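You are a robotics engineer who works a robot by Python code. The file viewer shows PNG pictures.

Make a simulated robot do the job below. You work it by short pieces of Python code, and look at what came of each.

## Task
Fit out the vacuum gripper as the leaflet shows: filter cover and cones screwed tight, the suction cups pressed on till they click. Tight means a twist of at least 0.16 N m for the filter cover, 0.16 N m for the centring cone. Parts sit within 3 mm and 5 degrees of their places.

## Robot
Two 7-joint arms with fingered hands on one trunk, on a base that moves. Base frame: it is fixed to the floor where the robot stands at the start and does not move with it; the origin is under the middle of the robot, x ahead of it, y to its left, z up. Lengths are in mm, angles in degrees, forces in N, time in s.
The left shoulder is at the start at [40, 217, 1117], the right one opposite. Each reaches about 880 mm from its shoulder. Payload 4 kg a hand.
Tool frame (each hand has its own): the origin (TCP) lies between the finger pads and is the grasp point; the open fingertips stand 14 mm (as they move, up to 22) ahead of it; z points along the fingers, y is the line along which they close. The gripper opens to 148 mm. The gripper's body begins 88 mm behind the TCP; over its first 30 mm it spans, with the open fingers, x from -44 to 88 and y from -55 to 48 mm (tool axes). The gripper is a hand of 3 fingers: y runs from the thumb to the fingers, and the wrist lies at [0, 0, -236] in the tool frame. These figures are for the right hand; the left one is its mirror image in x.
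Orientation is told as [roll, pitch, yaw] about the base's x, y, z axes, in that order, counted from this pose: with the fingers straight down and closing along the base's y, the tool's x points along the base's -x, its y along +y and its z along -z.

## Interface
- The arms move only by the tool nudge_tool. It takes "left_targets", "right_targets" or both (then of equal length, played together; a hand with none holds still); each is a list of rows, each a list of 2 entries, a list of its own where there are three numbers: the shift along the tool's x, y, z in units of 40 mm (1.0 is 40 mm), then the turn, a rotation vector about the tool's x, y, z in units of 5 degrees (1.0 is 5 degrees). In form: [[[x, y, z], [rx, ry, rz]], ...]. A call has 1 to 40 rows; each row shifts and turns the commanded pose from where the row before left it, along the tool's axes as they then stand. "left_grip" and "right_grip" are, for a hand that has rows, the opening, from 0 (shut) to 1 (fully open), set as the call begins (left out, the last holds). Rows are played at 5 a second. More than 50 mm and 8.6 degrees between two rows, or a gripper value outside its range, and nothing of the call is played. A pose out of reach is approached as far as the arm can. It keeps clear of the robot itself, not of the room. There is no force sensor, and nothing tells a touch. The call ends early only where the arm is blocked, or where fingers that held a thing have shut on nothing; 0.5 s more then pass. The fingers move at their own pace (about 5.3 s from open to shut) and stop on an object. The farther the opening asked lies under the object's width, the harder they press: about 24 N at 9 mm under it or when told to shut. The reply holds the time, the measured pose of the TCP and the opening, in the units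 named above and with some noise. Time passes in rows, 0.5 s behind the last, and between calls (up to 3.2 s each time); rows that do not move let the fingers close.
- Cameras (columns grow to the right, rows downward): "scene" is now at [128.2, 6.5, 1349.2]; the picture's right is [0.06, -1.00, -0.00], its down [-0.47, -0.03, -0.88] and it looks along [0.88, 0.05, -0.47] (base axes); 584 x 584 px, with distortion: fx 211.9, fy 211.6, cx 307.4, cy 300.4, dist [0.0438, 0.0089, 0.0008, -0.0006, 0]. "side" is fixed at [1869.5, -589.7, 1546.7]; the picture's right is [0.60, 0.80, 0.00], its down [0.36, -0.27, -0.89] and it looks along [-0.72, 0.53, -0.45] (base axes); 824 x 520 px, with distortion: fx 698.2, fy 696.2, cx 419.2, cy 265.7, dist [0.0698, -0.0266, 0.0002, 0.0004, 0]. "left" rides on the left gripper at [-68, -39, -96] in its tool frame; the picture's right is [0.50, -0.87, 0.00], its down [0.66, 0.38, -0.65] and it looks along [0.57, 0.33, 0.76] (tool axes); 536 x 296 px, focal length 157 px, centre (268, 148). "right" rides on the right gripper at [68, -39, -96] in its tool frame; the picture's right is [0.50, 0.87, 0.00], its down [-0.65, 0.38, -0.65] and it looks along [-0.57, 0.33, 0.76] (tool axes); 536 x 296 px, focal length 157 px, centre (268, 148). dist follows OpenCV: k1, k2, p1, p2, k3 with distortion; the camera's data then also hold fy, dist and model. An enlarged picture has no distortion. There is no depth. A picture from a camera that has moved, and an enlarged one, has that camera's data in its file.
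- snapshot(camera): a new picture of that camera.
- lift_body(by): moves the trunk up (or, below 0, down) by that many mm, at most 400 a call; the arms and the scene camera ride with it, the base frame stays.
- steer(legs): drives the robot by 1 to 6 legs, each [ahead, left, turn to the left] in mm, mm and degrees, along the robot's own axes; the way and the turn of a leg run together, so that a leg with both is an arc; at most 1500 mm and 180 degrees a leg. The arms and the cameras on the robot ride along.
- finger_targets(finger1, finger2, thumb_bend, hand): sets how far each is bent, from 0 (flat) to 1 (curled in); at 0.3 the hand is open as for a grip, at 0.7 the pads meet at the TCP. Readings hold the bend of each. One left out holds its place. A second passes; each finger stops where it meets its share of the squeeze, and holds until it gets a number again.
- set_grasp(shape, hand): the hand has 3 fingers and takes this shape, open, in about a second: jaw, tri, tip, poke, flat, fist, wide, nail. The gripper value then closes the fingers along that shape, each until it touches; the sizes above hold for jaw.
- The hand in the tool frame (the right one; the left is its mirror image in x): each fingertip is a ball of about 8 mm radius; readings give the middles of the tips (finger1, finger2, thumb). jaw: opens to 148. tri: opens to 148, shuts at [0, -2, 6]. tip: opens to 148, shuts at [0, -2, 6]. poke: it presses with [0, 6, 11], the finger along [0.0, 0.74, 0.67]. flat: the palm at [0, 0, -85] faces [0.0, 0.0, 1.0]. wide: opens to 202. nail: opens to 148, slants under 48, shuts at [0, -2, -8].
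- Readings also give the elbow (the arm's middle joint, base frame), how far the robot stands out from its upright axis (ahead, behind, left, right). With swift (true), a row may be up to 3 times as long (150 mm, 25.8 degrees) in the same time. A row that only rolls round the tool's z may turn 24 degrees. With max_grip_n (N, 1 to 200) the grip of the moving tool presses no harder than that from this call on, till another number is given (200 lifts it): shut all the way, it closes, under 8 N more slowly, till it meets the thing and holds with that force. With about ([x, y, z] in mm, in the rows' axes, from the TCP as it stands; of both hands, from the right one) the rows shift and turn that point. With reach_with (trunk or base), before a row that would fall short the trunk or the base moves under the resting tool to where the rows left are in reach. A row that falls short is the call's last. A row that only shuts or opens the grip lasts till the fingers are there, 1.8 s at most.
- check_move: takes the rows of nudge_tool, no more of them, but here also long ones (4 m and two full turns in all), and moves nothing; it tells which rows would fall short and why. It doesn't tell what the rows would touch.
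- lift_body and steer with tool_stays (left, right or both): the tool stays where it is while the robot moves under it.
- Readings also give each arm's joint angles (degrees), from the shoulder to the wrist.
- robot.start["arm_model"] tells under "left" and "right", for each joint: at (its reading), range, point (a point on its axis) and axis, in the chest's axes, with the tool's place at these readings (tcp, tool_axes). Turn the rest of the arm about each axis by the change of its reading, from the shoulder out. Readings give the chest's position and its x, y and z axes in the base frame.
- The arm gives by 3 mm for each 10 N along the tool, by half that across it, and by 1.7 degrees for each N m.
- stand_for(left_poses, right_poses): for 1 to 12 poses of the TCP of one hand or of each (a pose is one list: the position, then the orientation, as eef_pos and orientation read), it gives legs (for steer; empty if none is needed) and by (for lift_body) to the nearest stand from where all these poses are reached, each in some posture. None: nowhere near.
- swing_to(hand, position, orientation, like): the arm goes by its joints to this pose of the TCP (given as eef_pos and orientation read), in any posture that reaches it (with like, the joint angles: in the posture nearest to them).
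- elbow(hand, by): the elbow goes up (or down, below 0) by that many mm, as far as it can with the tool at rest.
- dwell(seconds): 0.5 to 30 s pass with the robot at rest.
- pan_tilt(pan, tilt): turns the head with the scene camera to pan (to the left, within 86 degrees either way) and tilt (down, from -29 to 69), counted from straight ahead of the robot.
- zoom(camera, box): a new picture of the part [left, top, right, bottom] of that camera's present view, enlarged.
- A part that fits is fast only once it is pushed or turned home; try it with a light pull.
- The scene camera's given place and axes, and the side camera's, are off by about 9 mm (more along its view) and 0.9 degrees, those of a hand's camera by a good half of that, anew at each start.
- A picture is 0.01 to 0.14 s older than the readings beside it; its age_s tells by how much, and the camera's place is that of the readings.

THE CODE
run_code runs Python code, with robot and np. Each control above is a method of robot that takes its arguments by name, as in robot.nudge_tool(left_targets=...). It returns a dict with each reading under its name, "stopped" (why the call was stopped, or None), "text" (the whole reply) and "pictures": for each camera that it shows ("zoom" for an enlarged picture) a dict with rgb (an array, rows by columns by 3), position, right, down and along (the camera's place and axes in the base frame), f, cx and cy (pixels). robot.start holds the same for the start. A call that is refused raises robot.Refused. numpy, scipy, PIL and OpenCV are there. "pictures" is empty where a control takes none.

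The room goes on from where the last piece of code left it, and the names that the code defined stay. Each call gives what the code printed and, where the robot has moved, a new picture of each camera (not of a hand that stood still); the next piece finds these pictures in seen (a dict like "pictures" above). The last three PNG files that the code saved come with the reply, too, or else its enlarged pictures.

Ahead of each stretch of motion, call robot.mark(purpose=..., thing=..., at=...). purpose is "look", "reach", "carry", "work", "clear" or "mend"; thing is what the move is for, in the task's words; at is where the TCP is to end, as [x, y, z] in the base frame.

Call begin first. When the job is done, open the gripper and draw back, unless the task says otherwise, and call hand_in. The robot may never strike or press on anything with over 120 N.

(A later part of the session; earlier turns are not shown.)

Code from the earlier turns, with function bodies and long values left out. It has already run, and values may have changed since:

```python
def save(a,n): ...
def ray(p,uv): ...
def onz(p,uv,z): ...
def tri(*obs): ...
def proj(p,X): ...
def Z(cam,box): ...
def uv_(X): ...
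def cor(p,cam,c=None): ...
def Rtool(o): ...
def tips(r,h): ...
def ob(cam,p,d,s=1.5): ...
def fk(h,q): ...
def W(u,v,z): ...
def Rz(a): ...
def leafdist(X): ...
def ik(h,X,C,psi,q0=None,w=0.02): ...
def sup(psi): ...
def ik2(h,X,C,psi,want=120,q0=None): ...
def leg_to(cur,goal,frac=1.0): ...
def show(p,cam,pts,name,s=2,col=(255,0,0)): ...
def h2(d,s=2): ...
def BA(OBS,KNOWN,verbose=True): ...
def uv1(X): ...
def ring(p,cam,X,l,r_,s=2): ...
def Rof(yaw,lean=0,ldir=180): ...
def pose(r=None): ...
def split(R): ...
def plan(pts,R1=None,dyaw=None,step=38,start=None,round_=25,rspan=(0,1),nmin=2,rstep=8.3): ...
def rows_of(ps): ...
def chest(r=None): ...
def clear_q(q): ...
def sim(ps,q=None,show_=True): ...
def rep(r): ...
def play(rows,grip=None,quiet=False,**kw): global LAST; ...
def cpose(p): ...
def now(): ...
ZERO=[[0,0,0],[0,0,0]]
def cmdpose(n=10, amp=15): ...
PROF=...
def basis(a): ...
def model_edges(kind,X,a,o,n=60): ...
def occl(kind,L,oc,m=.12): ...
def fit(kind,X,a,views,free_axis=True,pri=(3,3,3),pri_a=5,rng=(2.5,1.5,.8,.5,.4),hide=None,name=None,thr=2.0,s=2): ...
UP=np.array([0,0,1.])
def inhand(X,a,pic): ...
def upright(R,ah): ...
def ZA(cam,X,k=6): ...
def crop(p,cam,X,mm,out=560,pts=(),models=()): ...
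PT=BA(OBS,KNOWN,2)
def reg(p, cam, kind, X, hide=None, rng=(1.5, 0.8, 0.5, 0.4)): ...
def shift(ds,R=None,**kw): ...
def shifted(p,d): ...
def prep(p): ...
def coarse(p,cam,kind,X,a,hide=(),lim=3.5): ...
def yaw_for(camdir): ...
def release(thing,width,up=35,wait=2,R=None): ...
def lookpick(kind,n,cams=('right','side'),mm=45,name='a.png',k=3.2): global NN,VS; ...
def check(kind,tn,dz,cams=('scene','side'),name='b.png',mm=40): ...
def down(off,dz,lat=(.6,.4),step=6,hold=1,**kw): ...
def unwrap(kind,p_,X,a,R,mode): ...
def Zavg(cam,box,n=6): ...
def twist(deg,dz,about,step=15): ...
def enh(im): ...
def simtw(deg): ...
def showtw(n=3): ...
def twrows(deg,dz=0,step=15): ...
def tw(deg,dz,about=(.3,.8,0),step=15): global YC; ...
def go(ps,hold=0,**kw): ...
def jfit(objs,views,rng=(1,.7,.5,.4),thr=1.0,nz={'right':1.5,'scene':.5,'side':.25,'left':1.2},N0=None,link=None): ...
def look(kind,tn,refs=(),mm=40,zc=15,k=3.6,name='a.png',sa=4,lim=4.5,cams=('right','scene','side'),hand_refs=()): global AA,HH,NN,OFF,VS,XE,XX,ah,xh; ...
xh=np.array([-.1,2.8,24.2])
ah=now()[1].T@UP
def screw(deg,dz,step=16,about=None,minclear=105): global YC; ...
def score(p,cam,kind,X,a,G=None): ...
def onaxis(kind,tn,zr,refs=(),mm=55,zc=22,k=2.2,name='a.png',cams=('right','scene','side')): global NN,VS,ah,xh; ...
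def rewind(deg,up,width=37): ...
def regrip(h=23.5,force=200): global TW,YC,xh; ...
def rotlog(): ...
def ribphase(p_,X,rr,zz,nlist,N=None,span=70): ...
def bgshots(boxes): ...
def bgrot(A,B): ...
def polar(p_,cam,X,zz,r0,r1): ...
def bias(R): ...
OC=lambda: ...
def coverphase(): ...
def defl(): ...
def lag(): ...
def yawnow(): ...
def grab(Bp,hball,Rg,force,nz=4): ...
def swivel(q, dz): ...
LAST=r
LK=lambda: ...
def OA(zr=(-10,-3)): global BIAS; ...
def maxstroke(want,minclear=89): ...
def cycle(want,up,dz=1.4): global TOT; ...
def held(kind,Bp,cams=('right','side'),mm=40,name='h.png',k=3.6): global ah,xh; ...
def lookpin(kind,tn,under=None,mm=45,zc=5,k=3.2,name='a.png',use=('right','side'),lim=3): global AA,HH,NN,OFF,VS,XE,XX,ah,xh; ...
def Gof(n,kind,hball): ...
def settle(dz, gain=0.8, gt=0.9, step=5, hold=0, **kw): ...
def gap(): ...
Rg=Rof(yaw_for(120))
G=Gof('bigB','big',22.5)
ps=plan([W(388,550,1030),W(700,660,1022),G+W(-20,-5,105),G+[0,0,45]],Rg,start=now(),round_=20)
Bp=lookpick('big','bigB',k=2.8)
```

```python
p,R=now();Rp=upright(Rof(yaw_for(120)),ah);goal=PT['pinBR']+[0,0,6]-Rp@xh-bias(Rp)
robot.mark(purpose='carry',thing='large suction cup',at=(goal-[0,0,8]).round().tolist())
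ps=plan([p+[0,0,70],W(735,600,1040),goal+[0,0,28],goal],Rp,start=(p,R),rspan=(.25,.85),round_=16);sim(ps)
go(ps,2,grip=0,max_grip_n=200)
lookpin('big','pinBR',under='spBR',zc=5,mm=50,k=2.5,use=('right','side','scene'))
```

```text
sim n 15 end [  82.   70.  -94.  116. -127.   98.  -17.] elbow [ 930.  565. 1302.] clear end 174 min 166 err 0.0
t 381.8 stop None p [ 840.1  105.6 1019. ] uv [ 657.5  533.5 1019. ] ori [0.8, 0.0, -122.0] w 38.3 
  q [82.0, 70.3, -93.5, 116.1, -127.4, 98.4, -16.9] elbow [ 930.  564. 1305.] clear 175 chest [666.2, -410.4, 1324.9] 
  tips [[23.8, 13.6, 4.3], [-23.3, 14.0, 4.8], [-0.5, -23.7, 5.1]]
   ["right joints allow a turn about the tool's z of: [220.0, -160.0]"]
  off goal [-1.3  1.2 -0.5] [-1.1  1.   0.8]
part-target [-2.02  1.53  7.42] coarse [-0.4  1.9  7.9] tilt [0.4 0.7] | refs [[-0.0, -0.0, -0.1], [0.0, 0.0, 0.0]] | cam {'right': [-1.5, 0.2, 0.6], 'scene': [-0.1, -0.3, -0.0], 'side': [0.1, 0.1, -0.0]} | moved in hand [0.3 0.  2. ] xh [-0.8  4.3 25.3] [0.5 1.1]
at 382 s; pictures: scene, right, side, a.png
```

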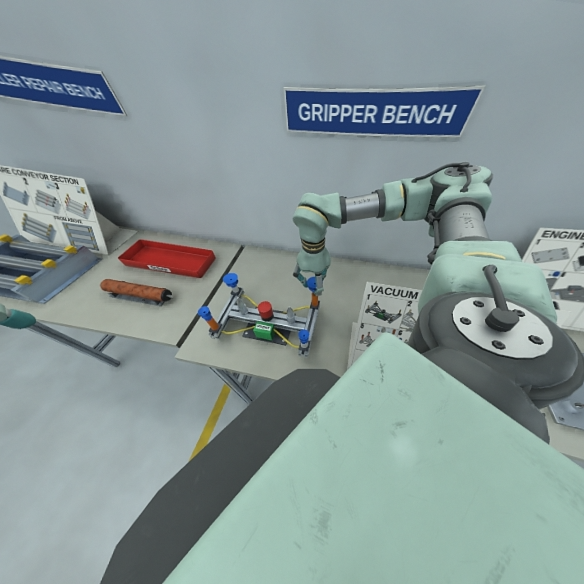

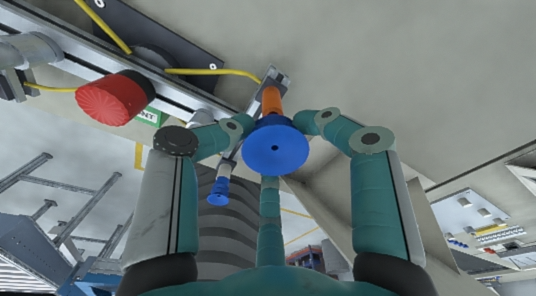

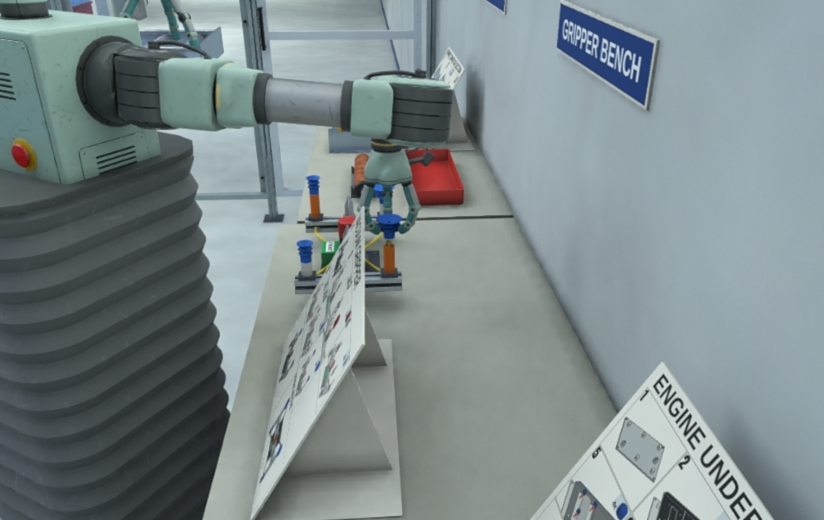

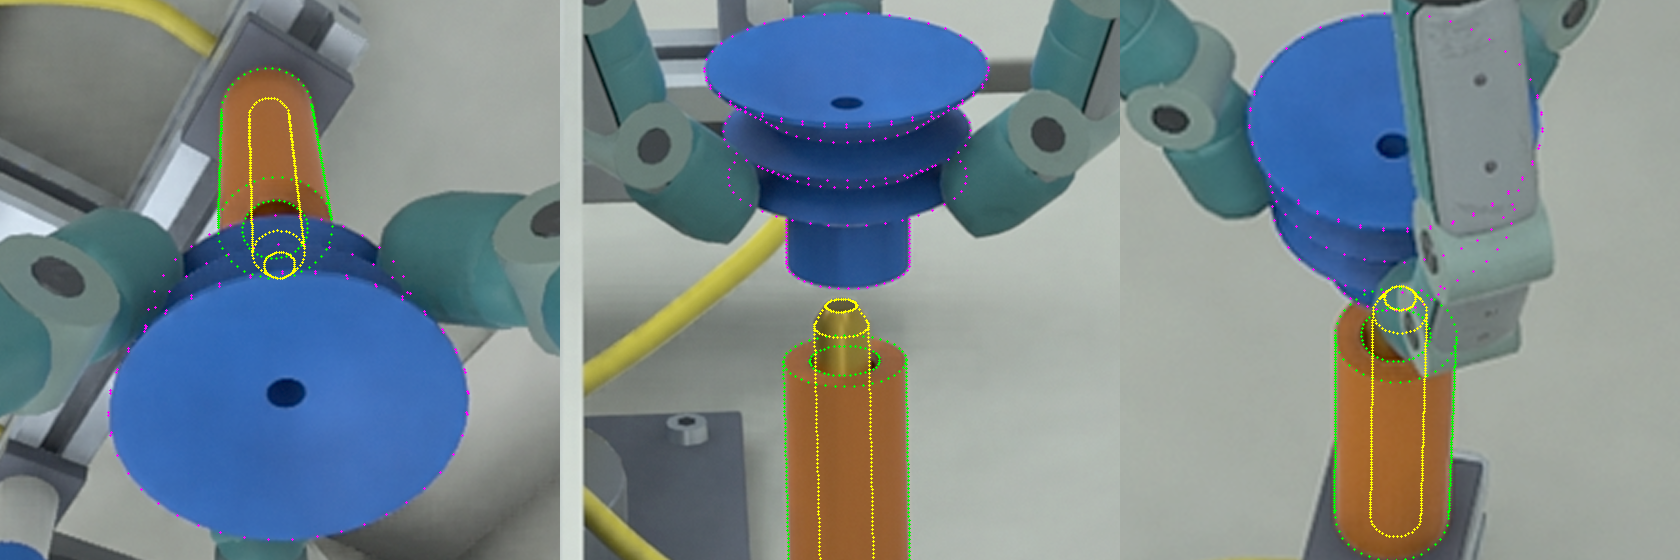

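```python
settle(OFF[2]+2,gain=.75,gt=.8,quiet=True)
lookpin('big','pinBR',under='spBR',zc=3,mm=50,k=2.5,use=('right','side','scene'),name='b.png');c0=gap()
assert np.hypot(OFF[0],OFF[1])<1.8
p,R=now();robot.mark(purpose='work',thing='large suction cup',at=(p-[0,0,10]).round().tolist())
z_in=OFF[2];dzp=z_in+10.9+7.5
down((OFF-[-.2,0,0])*[.7,.7,1],dzp,lat=(.8,.2),step=4,hold=1,quiet=True)
X=onaxis('big','pinBR',(-13,0),refs=('spBR',),zc=0,mm=48,k=2.5);gap();print(LAST['right_fingertips'])
```

```text
part-target [-0.19  0.02 -1.59] coarse [-0.2  0.2 -1.7] tilt [0.3 0.2] | refs [[0.1, 0.0, -0.1], [0.0, 0.0, 0.0]] | cam {'right': [-0.6, 0.1, 0.8], 'scene': [-0.2, -0.3, -0.1], 'side': [0.0, 0.0, 0.1]} | moved in hand [-0. -0. -0.] xh [-0.8  4.3 25.4] [0.6 1. ]
cmd [ 660.6  532.3 1009.6] cmd-now [2.3 0.3 1.1] cmd-read [ 1.6 -0.5  0.1]
on axis: scan z -10.9 fit [ -0.3   0.  -10.8] tilt [0. 0.] xh [-0.8  4.3 24.5] {'right': [-1.9, 0.0, 0.8], 'scene': [-0.2, -0.2, -0.1], 'side': [0.0, 0.0, -0.0]}
cmd [660.9 532.5 992.8] cmd-now [ 1.5  0.4 -5.7] cmd-read [ 2.6 -0.7 -6.2]
[[23.8, 13.6, 4.3], [-23.3, 14.0, 4.8], [-0.5, -23.7, 5.1]]
at 385 s; pictures: scene, right, side, b.png, a.png
```

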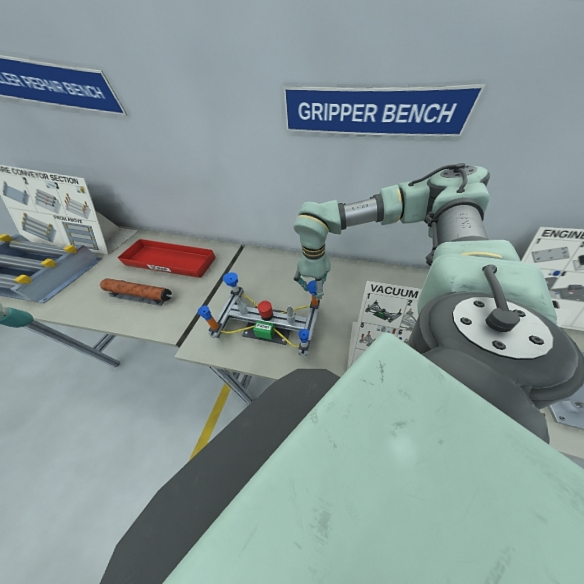

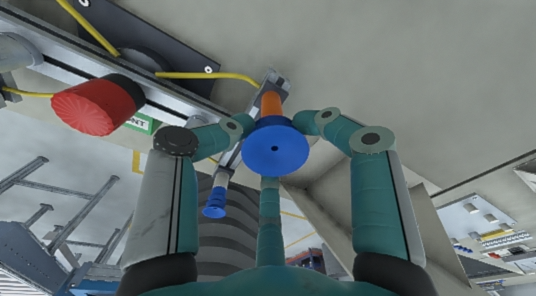

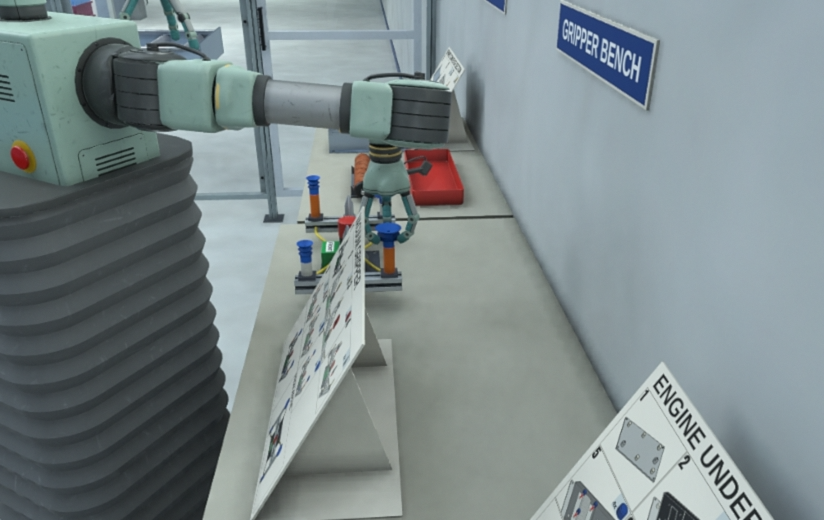

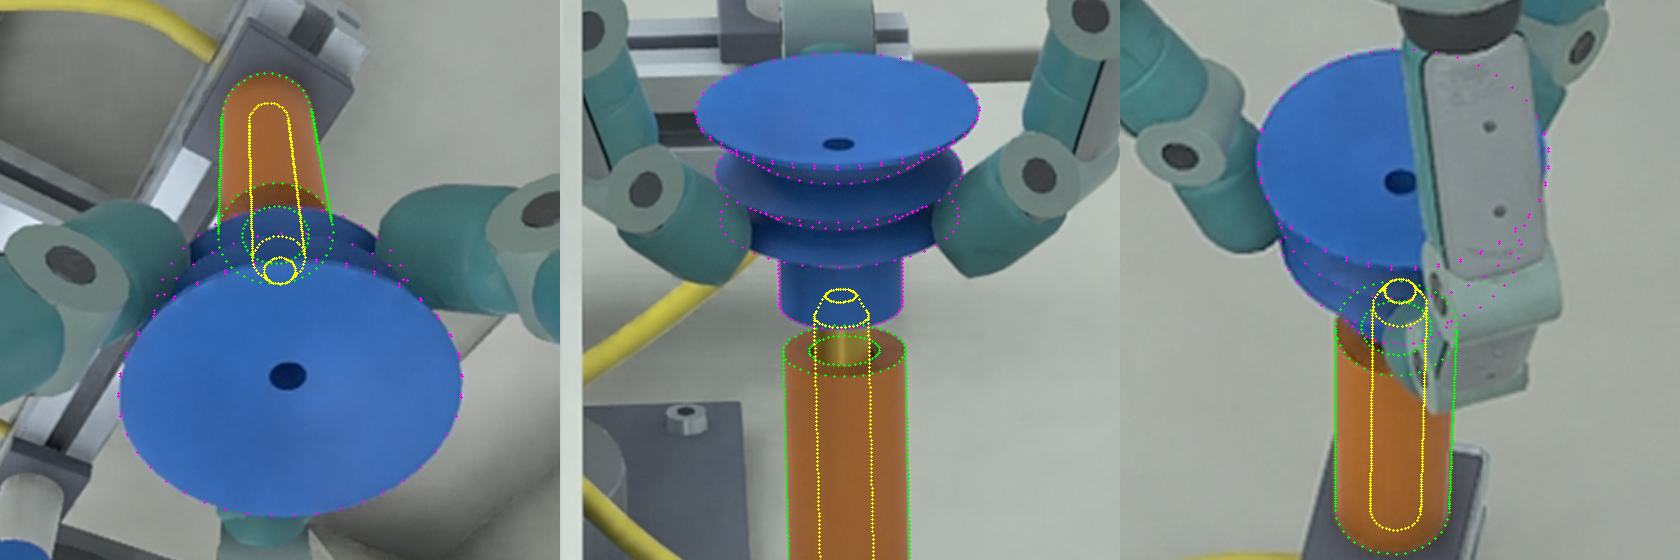

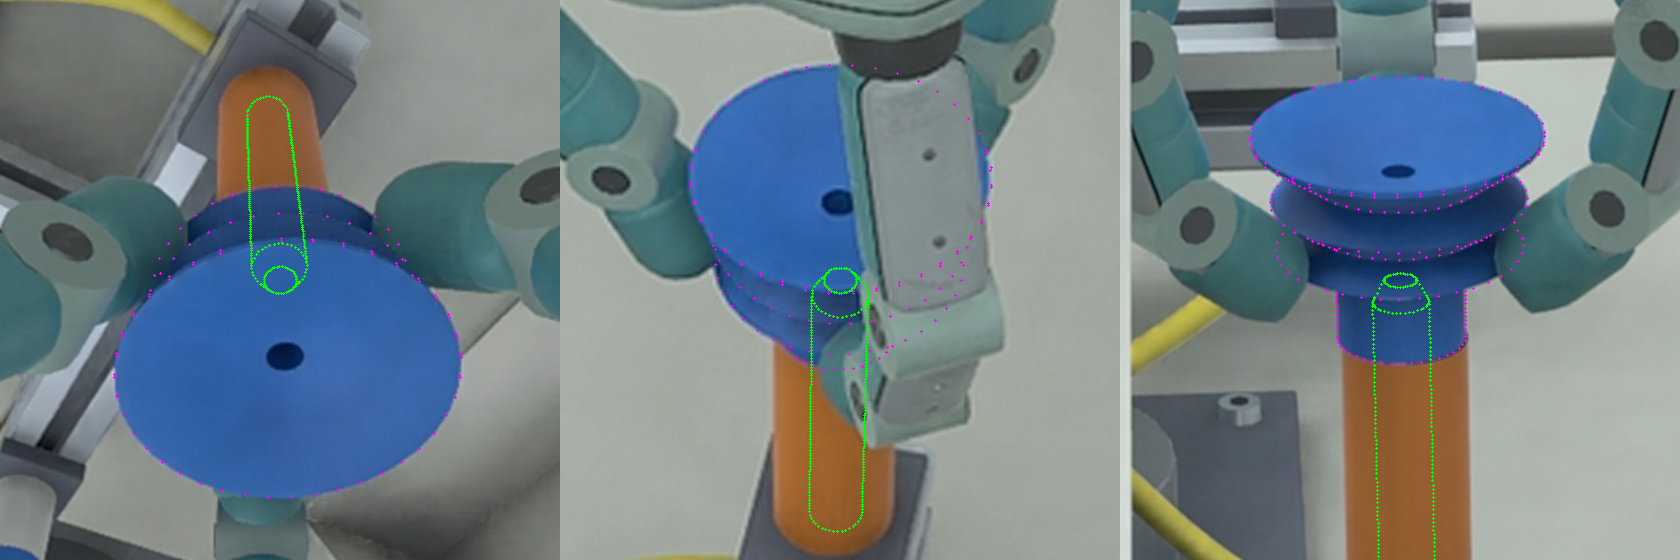

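```python
shift([(0,0,4),(0,0,4),(0,0,2.2),(0,0,0)],quiet=True)
X=onaxis('big','pinBR',(-13,0),refs=('spBR',),zc=0,mm=48,k=2.5);gap();print(LAST['right_fingertips'])
p,R=now();ps=plan([p+[0,0,70],W(680,600,1160)],start=(p,R));sim(ps);print(robot.check_move(right_targets=rows_of(ps))['text'][:200])
```

```text
on axis: scan z -10.9 fit [ -0.2   0.  -10.8] tilt [0. 0.] xh [-0.9  4.1 25.5] {'right': [-0.9, -0.9, 0.5], 'scene': [-0.0, -0.2, -0.1], 'side': [0.0, 0.0, -0.0]}
cmd [ 661.   532.3 1003. ] cmd-now [ 2.4 -0.8  3.3] cmd-read [ 1.9 -0.4  3.2]
[[23.8, 13.6, 4.3], [-23.3, 14.0, 4.8], [-0.5, -23.7, 5.1]]
sim n 7 end [ 106.   73.  -97.  105. -126.  122.  -44.] elbow [ 950.  561. 1357.] clear end 233 min 173 err 0.0
every row is in reach
right fingertips at the last pose, as now bent (base frame): [[920.0, 161.0, 1159.0], [894.0, 120.0, 1159.0], [876.0, 160.0, 1158.0]]
at 385 s; pictures: scene, side, a.png
```

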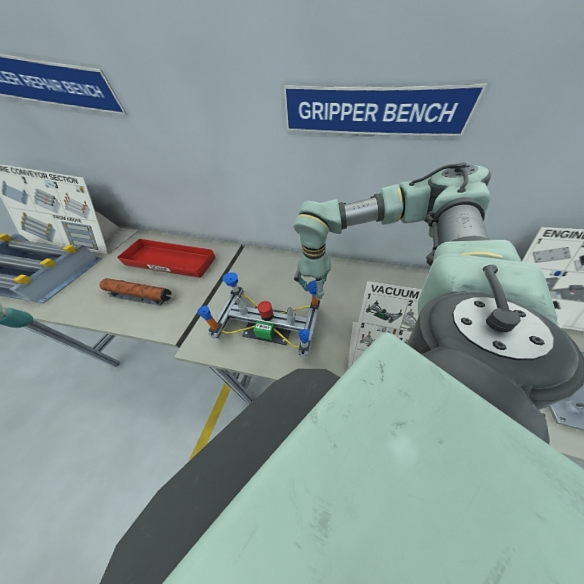

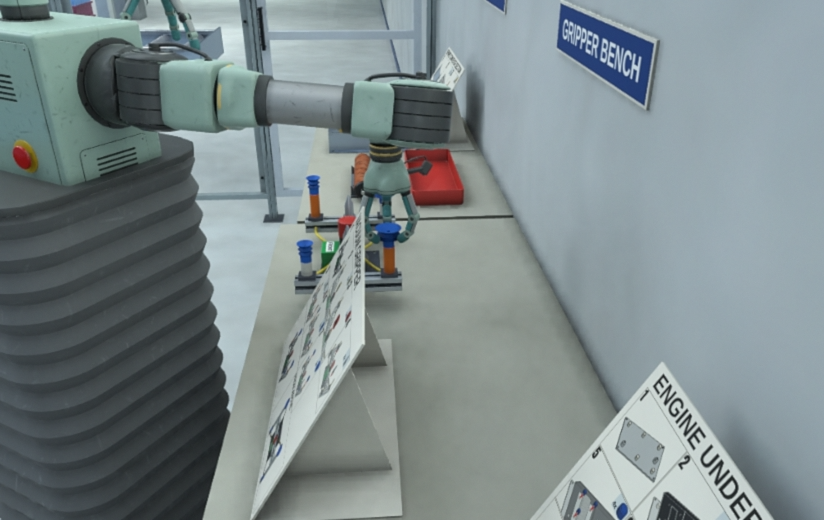

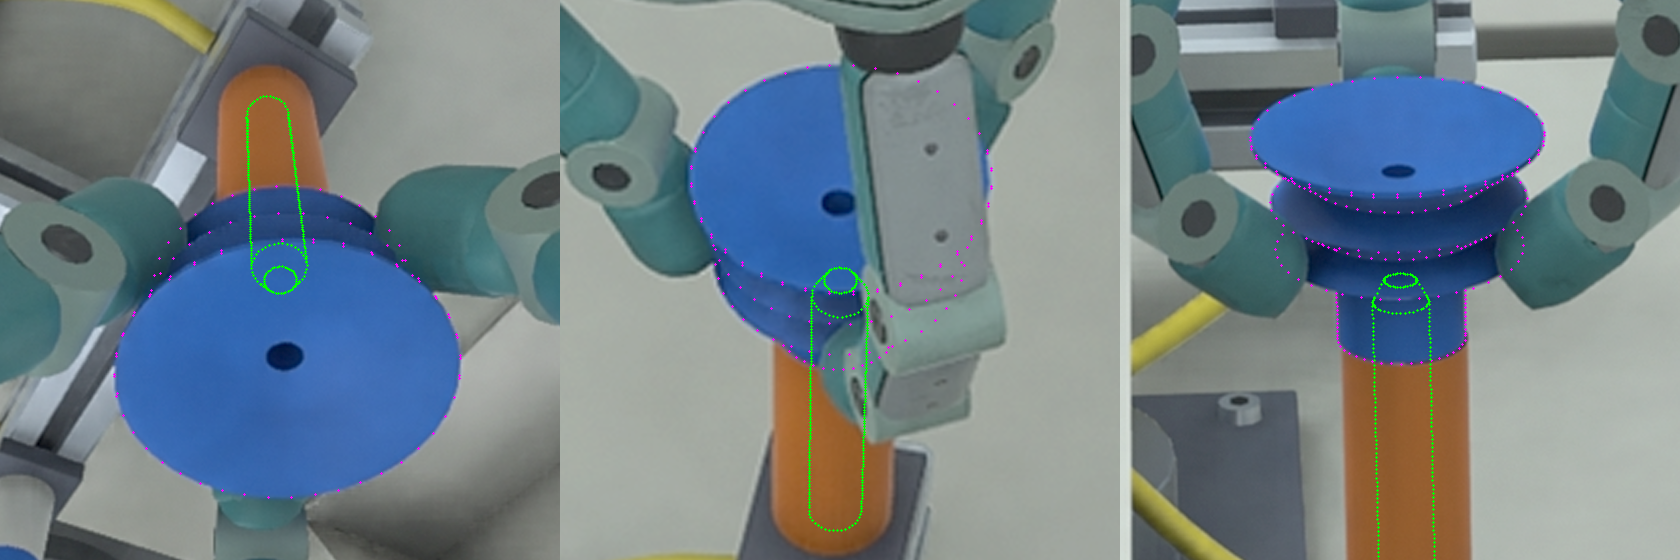

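```python
p,R=now();E=W(680,600,1170)
robot.mark(purpose='clear',thing='large suction cup',at=E.round().tolist())
play([ZERO]*2+rows_of(plan([p+[0,0,75],E],start=(p,R),round_=16,step=32)),grip=76/148)
ims=[]
from PIL import Image
for kd,pin,dz in (('sm','pinFL',-11),('sm','pinFR',-11),('big','pinBL',-11),('big','pinBR',-11)):
    check(kd,pin,dz,mm=40,name='b.png')
for pin in ('pinFL','pinFR','pinBL','pinBR'):
    C=PT[pin]+[0,0,-18];ims.append(crop(ZA('side',C),'side',C,60,models=[])[0])
save(np.hstack(ims),'b.png')
z=ZA('scene',W(512,452,930),4);save(z['rgb'],'a.png')
z=robot.zoom(camera='scene',box=[340,265,450,375])['pictures']['zoom'];save(z['rgb'],'c.png')
```

```text
t 389.0 stop None p [ 897.2  147.5 1171.9] uv [ 683.9  599.2 1171.9] ori [0.9, 0.3, -122.0] w 76.0 
  q [107.3, 73.6, -95.2, 105.5, -126.7, 125.2, -45.1] elbow [ 955.  555. 1360.] clear 236 chest [666.3, -409.6, 1322.9] 
  tips [[40.8, 23.5, 6.4], [-40.6, 22.2, 5.7], [-0.3, -45.8, 6.4]]
   ["right joints allow a turn about the tool's z of: [240.0, -130.0]"]
seat sm pinFL [ -0.6  -0.3 -10.7] z 975.3 tilt [-0.2  0.1] [0.2, 0.2]
seat sm pinFR [ -0.3  -0.3 -10.8] z 948.2 tilt [0.1 0.2] [0.1, 0.1]
seat big pinBL [ -0.9  -0.  -10.8] z 948.2 tilt [-0.1  0.1] [0.0, 0.0]
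seat big pinBR [ -0.5   0.1 -10.8] z 974.8 tilt [0.  0.1] [0.0, 0.0]
at 389 s; pictures: scene, right, side, a.png, c.png
```

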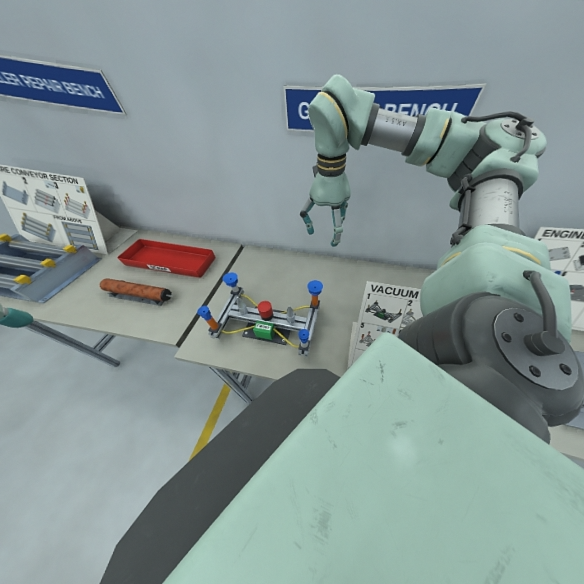

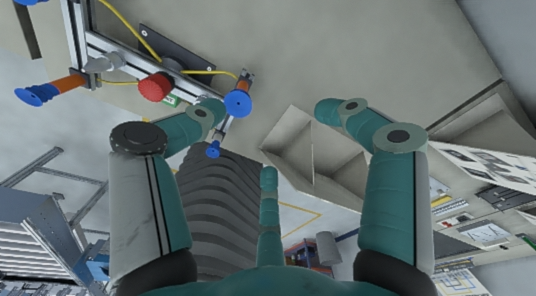

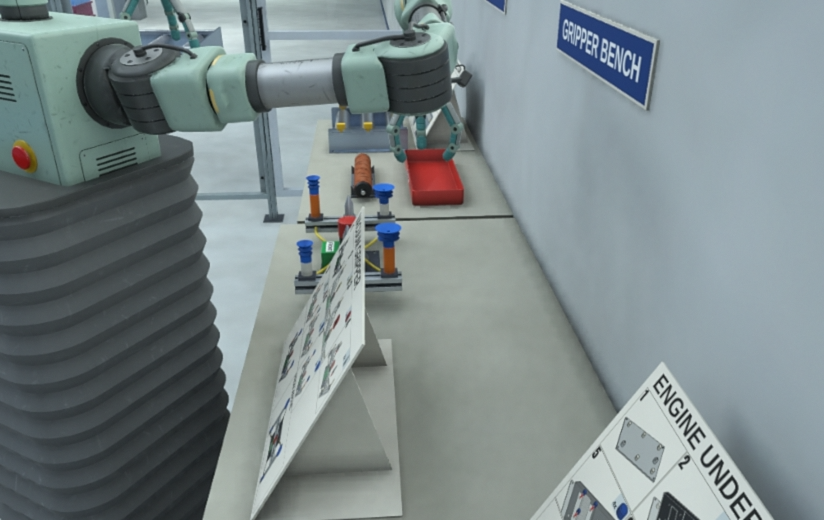

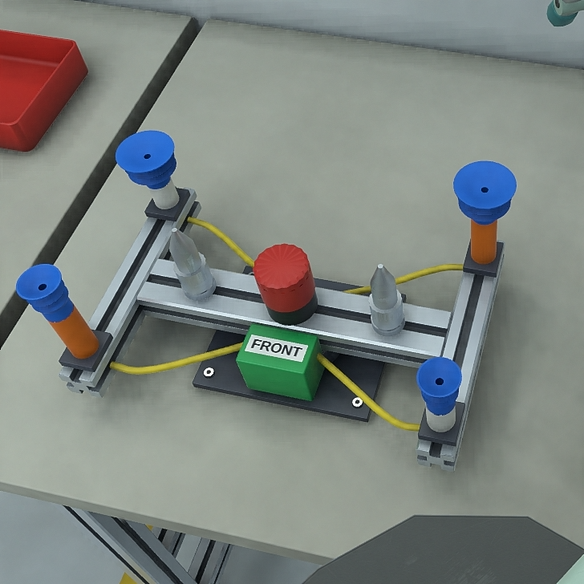

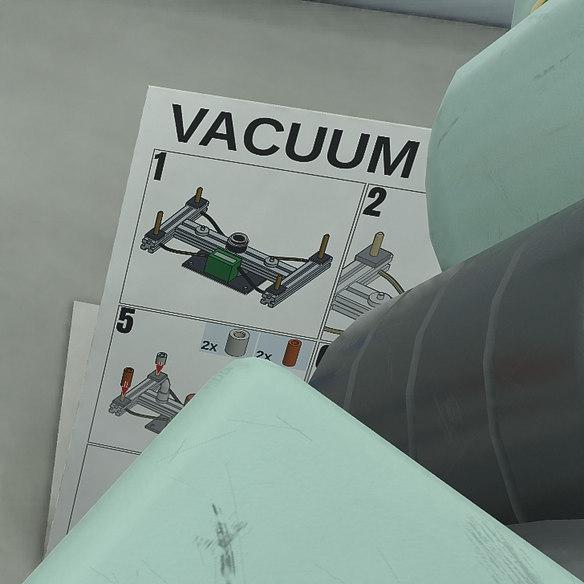

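```python
ims=[]
for kd,n in (('cone','coneL'),('red','cover'),('cone','coneR')):
    h=PROF[kd][-1][0];C=PT[n]+[0,0,h/2];ims.append(crop(ZA('scene',C),'scene',C,50,models=[(kd,PT[n],UP)])[0])
save(np.hstack(ims),'d.png')
ims=[]
for pin in ('pinFL','pinFR','pinBL','pinBR'):
    C=PT[pin]+[0,0,-18];ims.append(crop(ZA('side',C),'side',C,60,models=[])[0][:,100:-100])
save(np.hstack(ims),'e.png')
print(LAST['left_gripper_width'],LAST['right_gripper_width'])
```

```text
147.7 76.0
at 389 s; pictures: d.png, e.png
```

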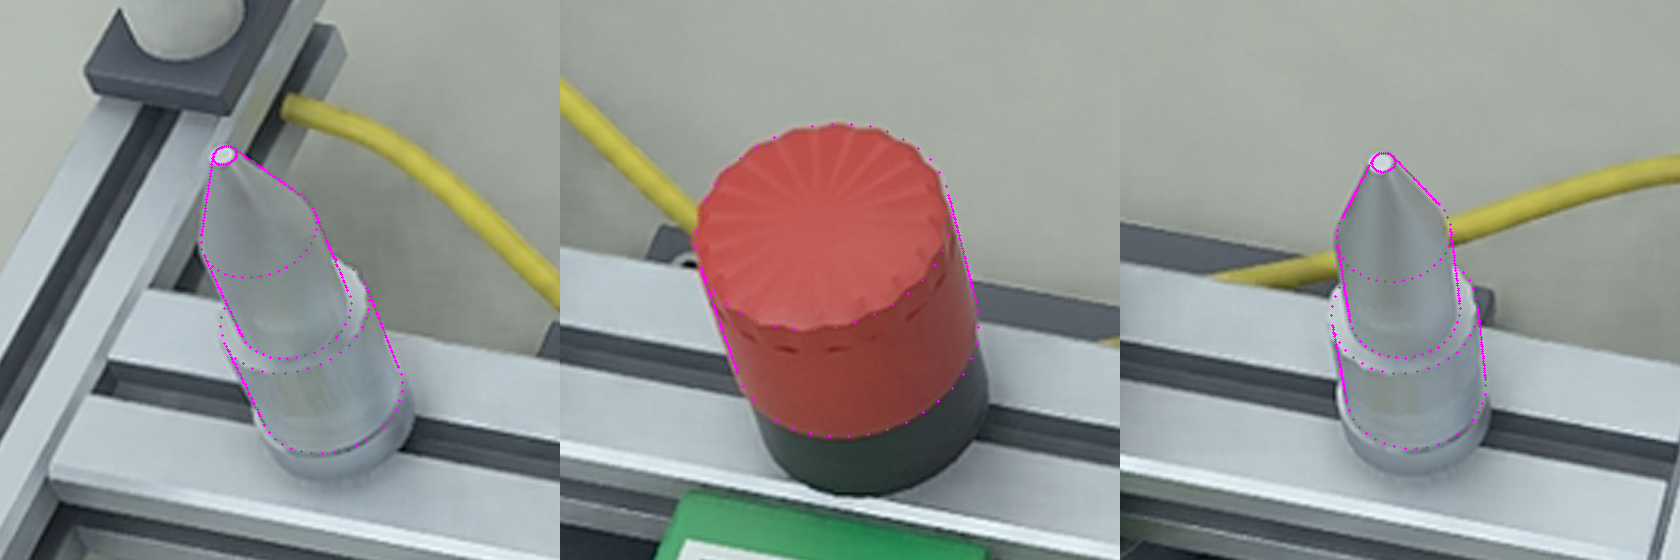

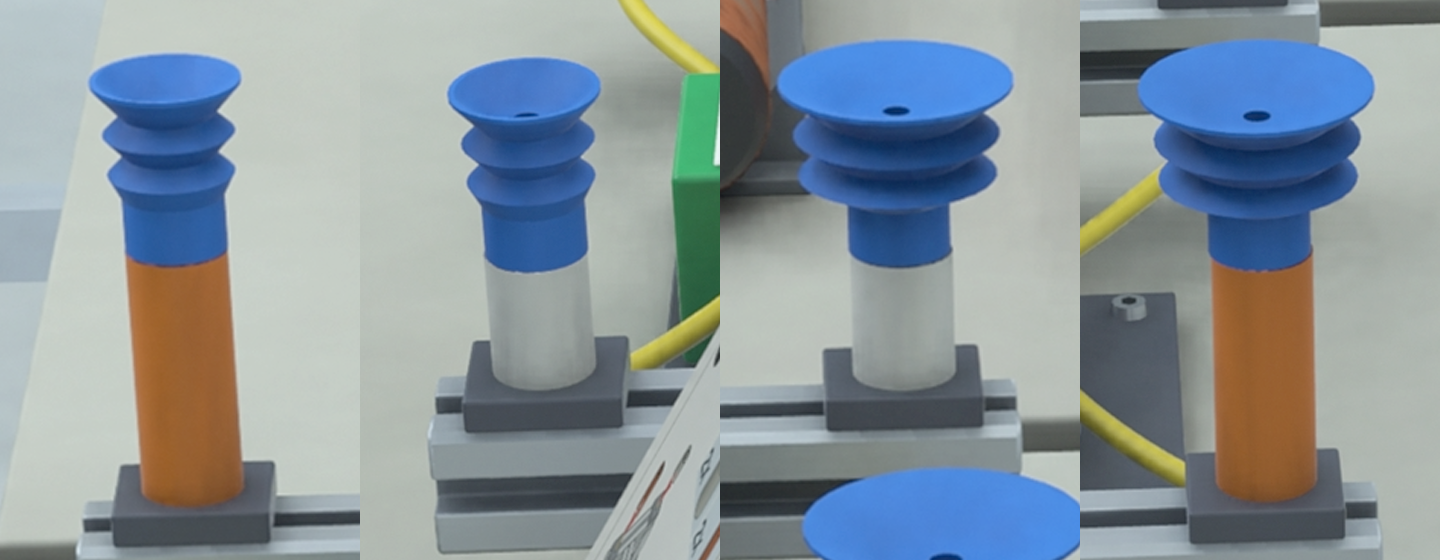

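Request:
hand_in()

```text
Handed in.
```

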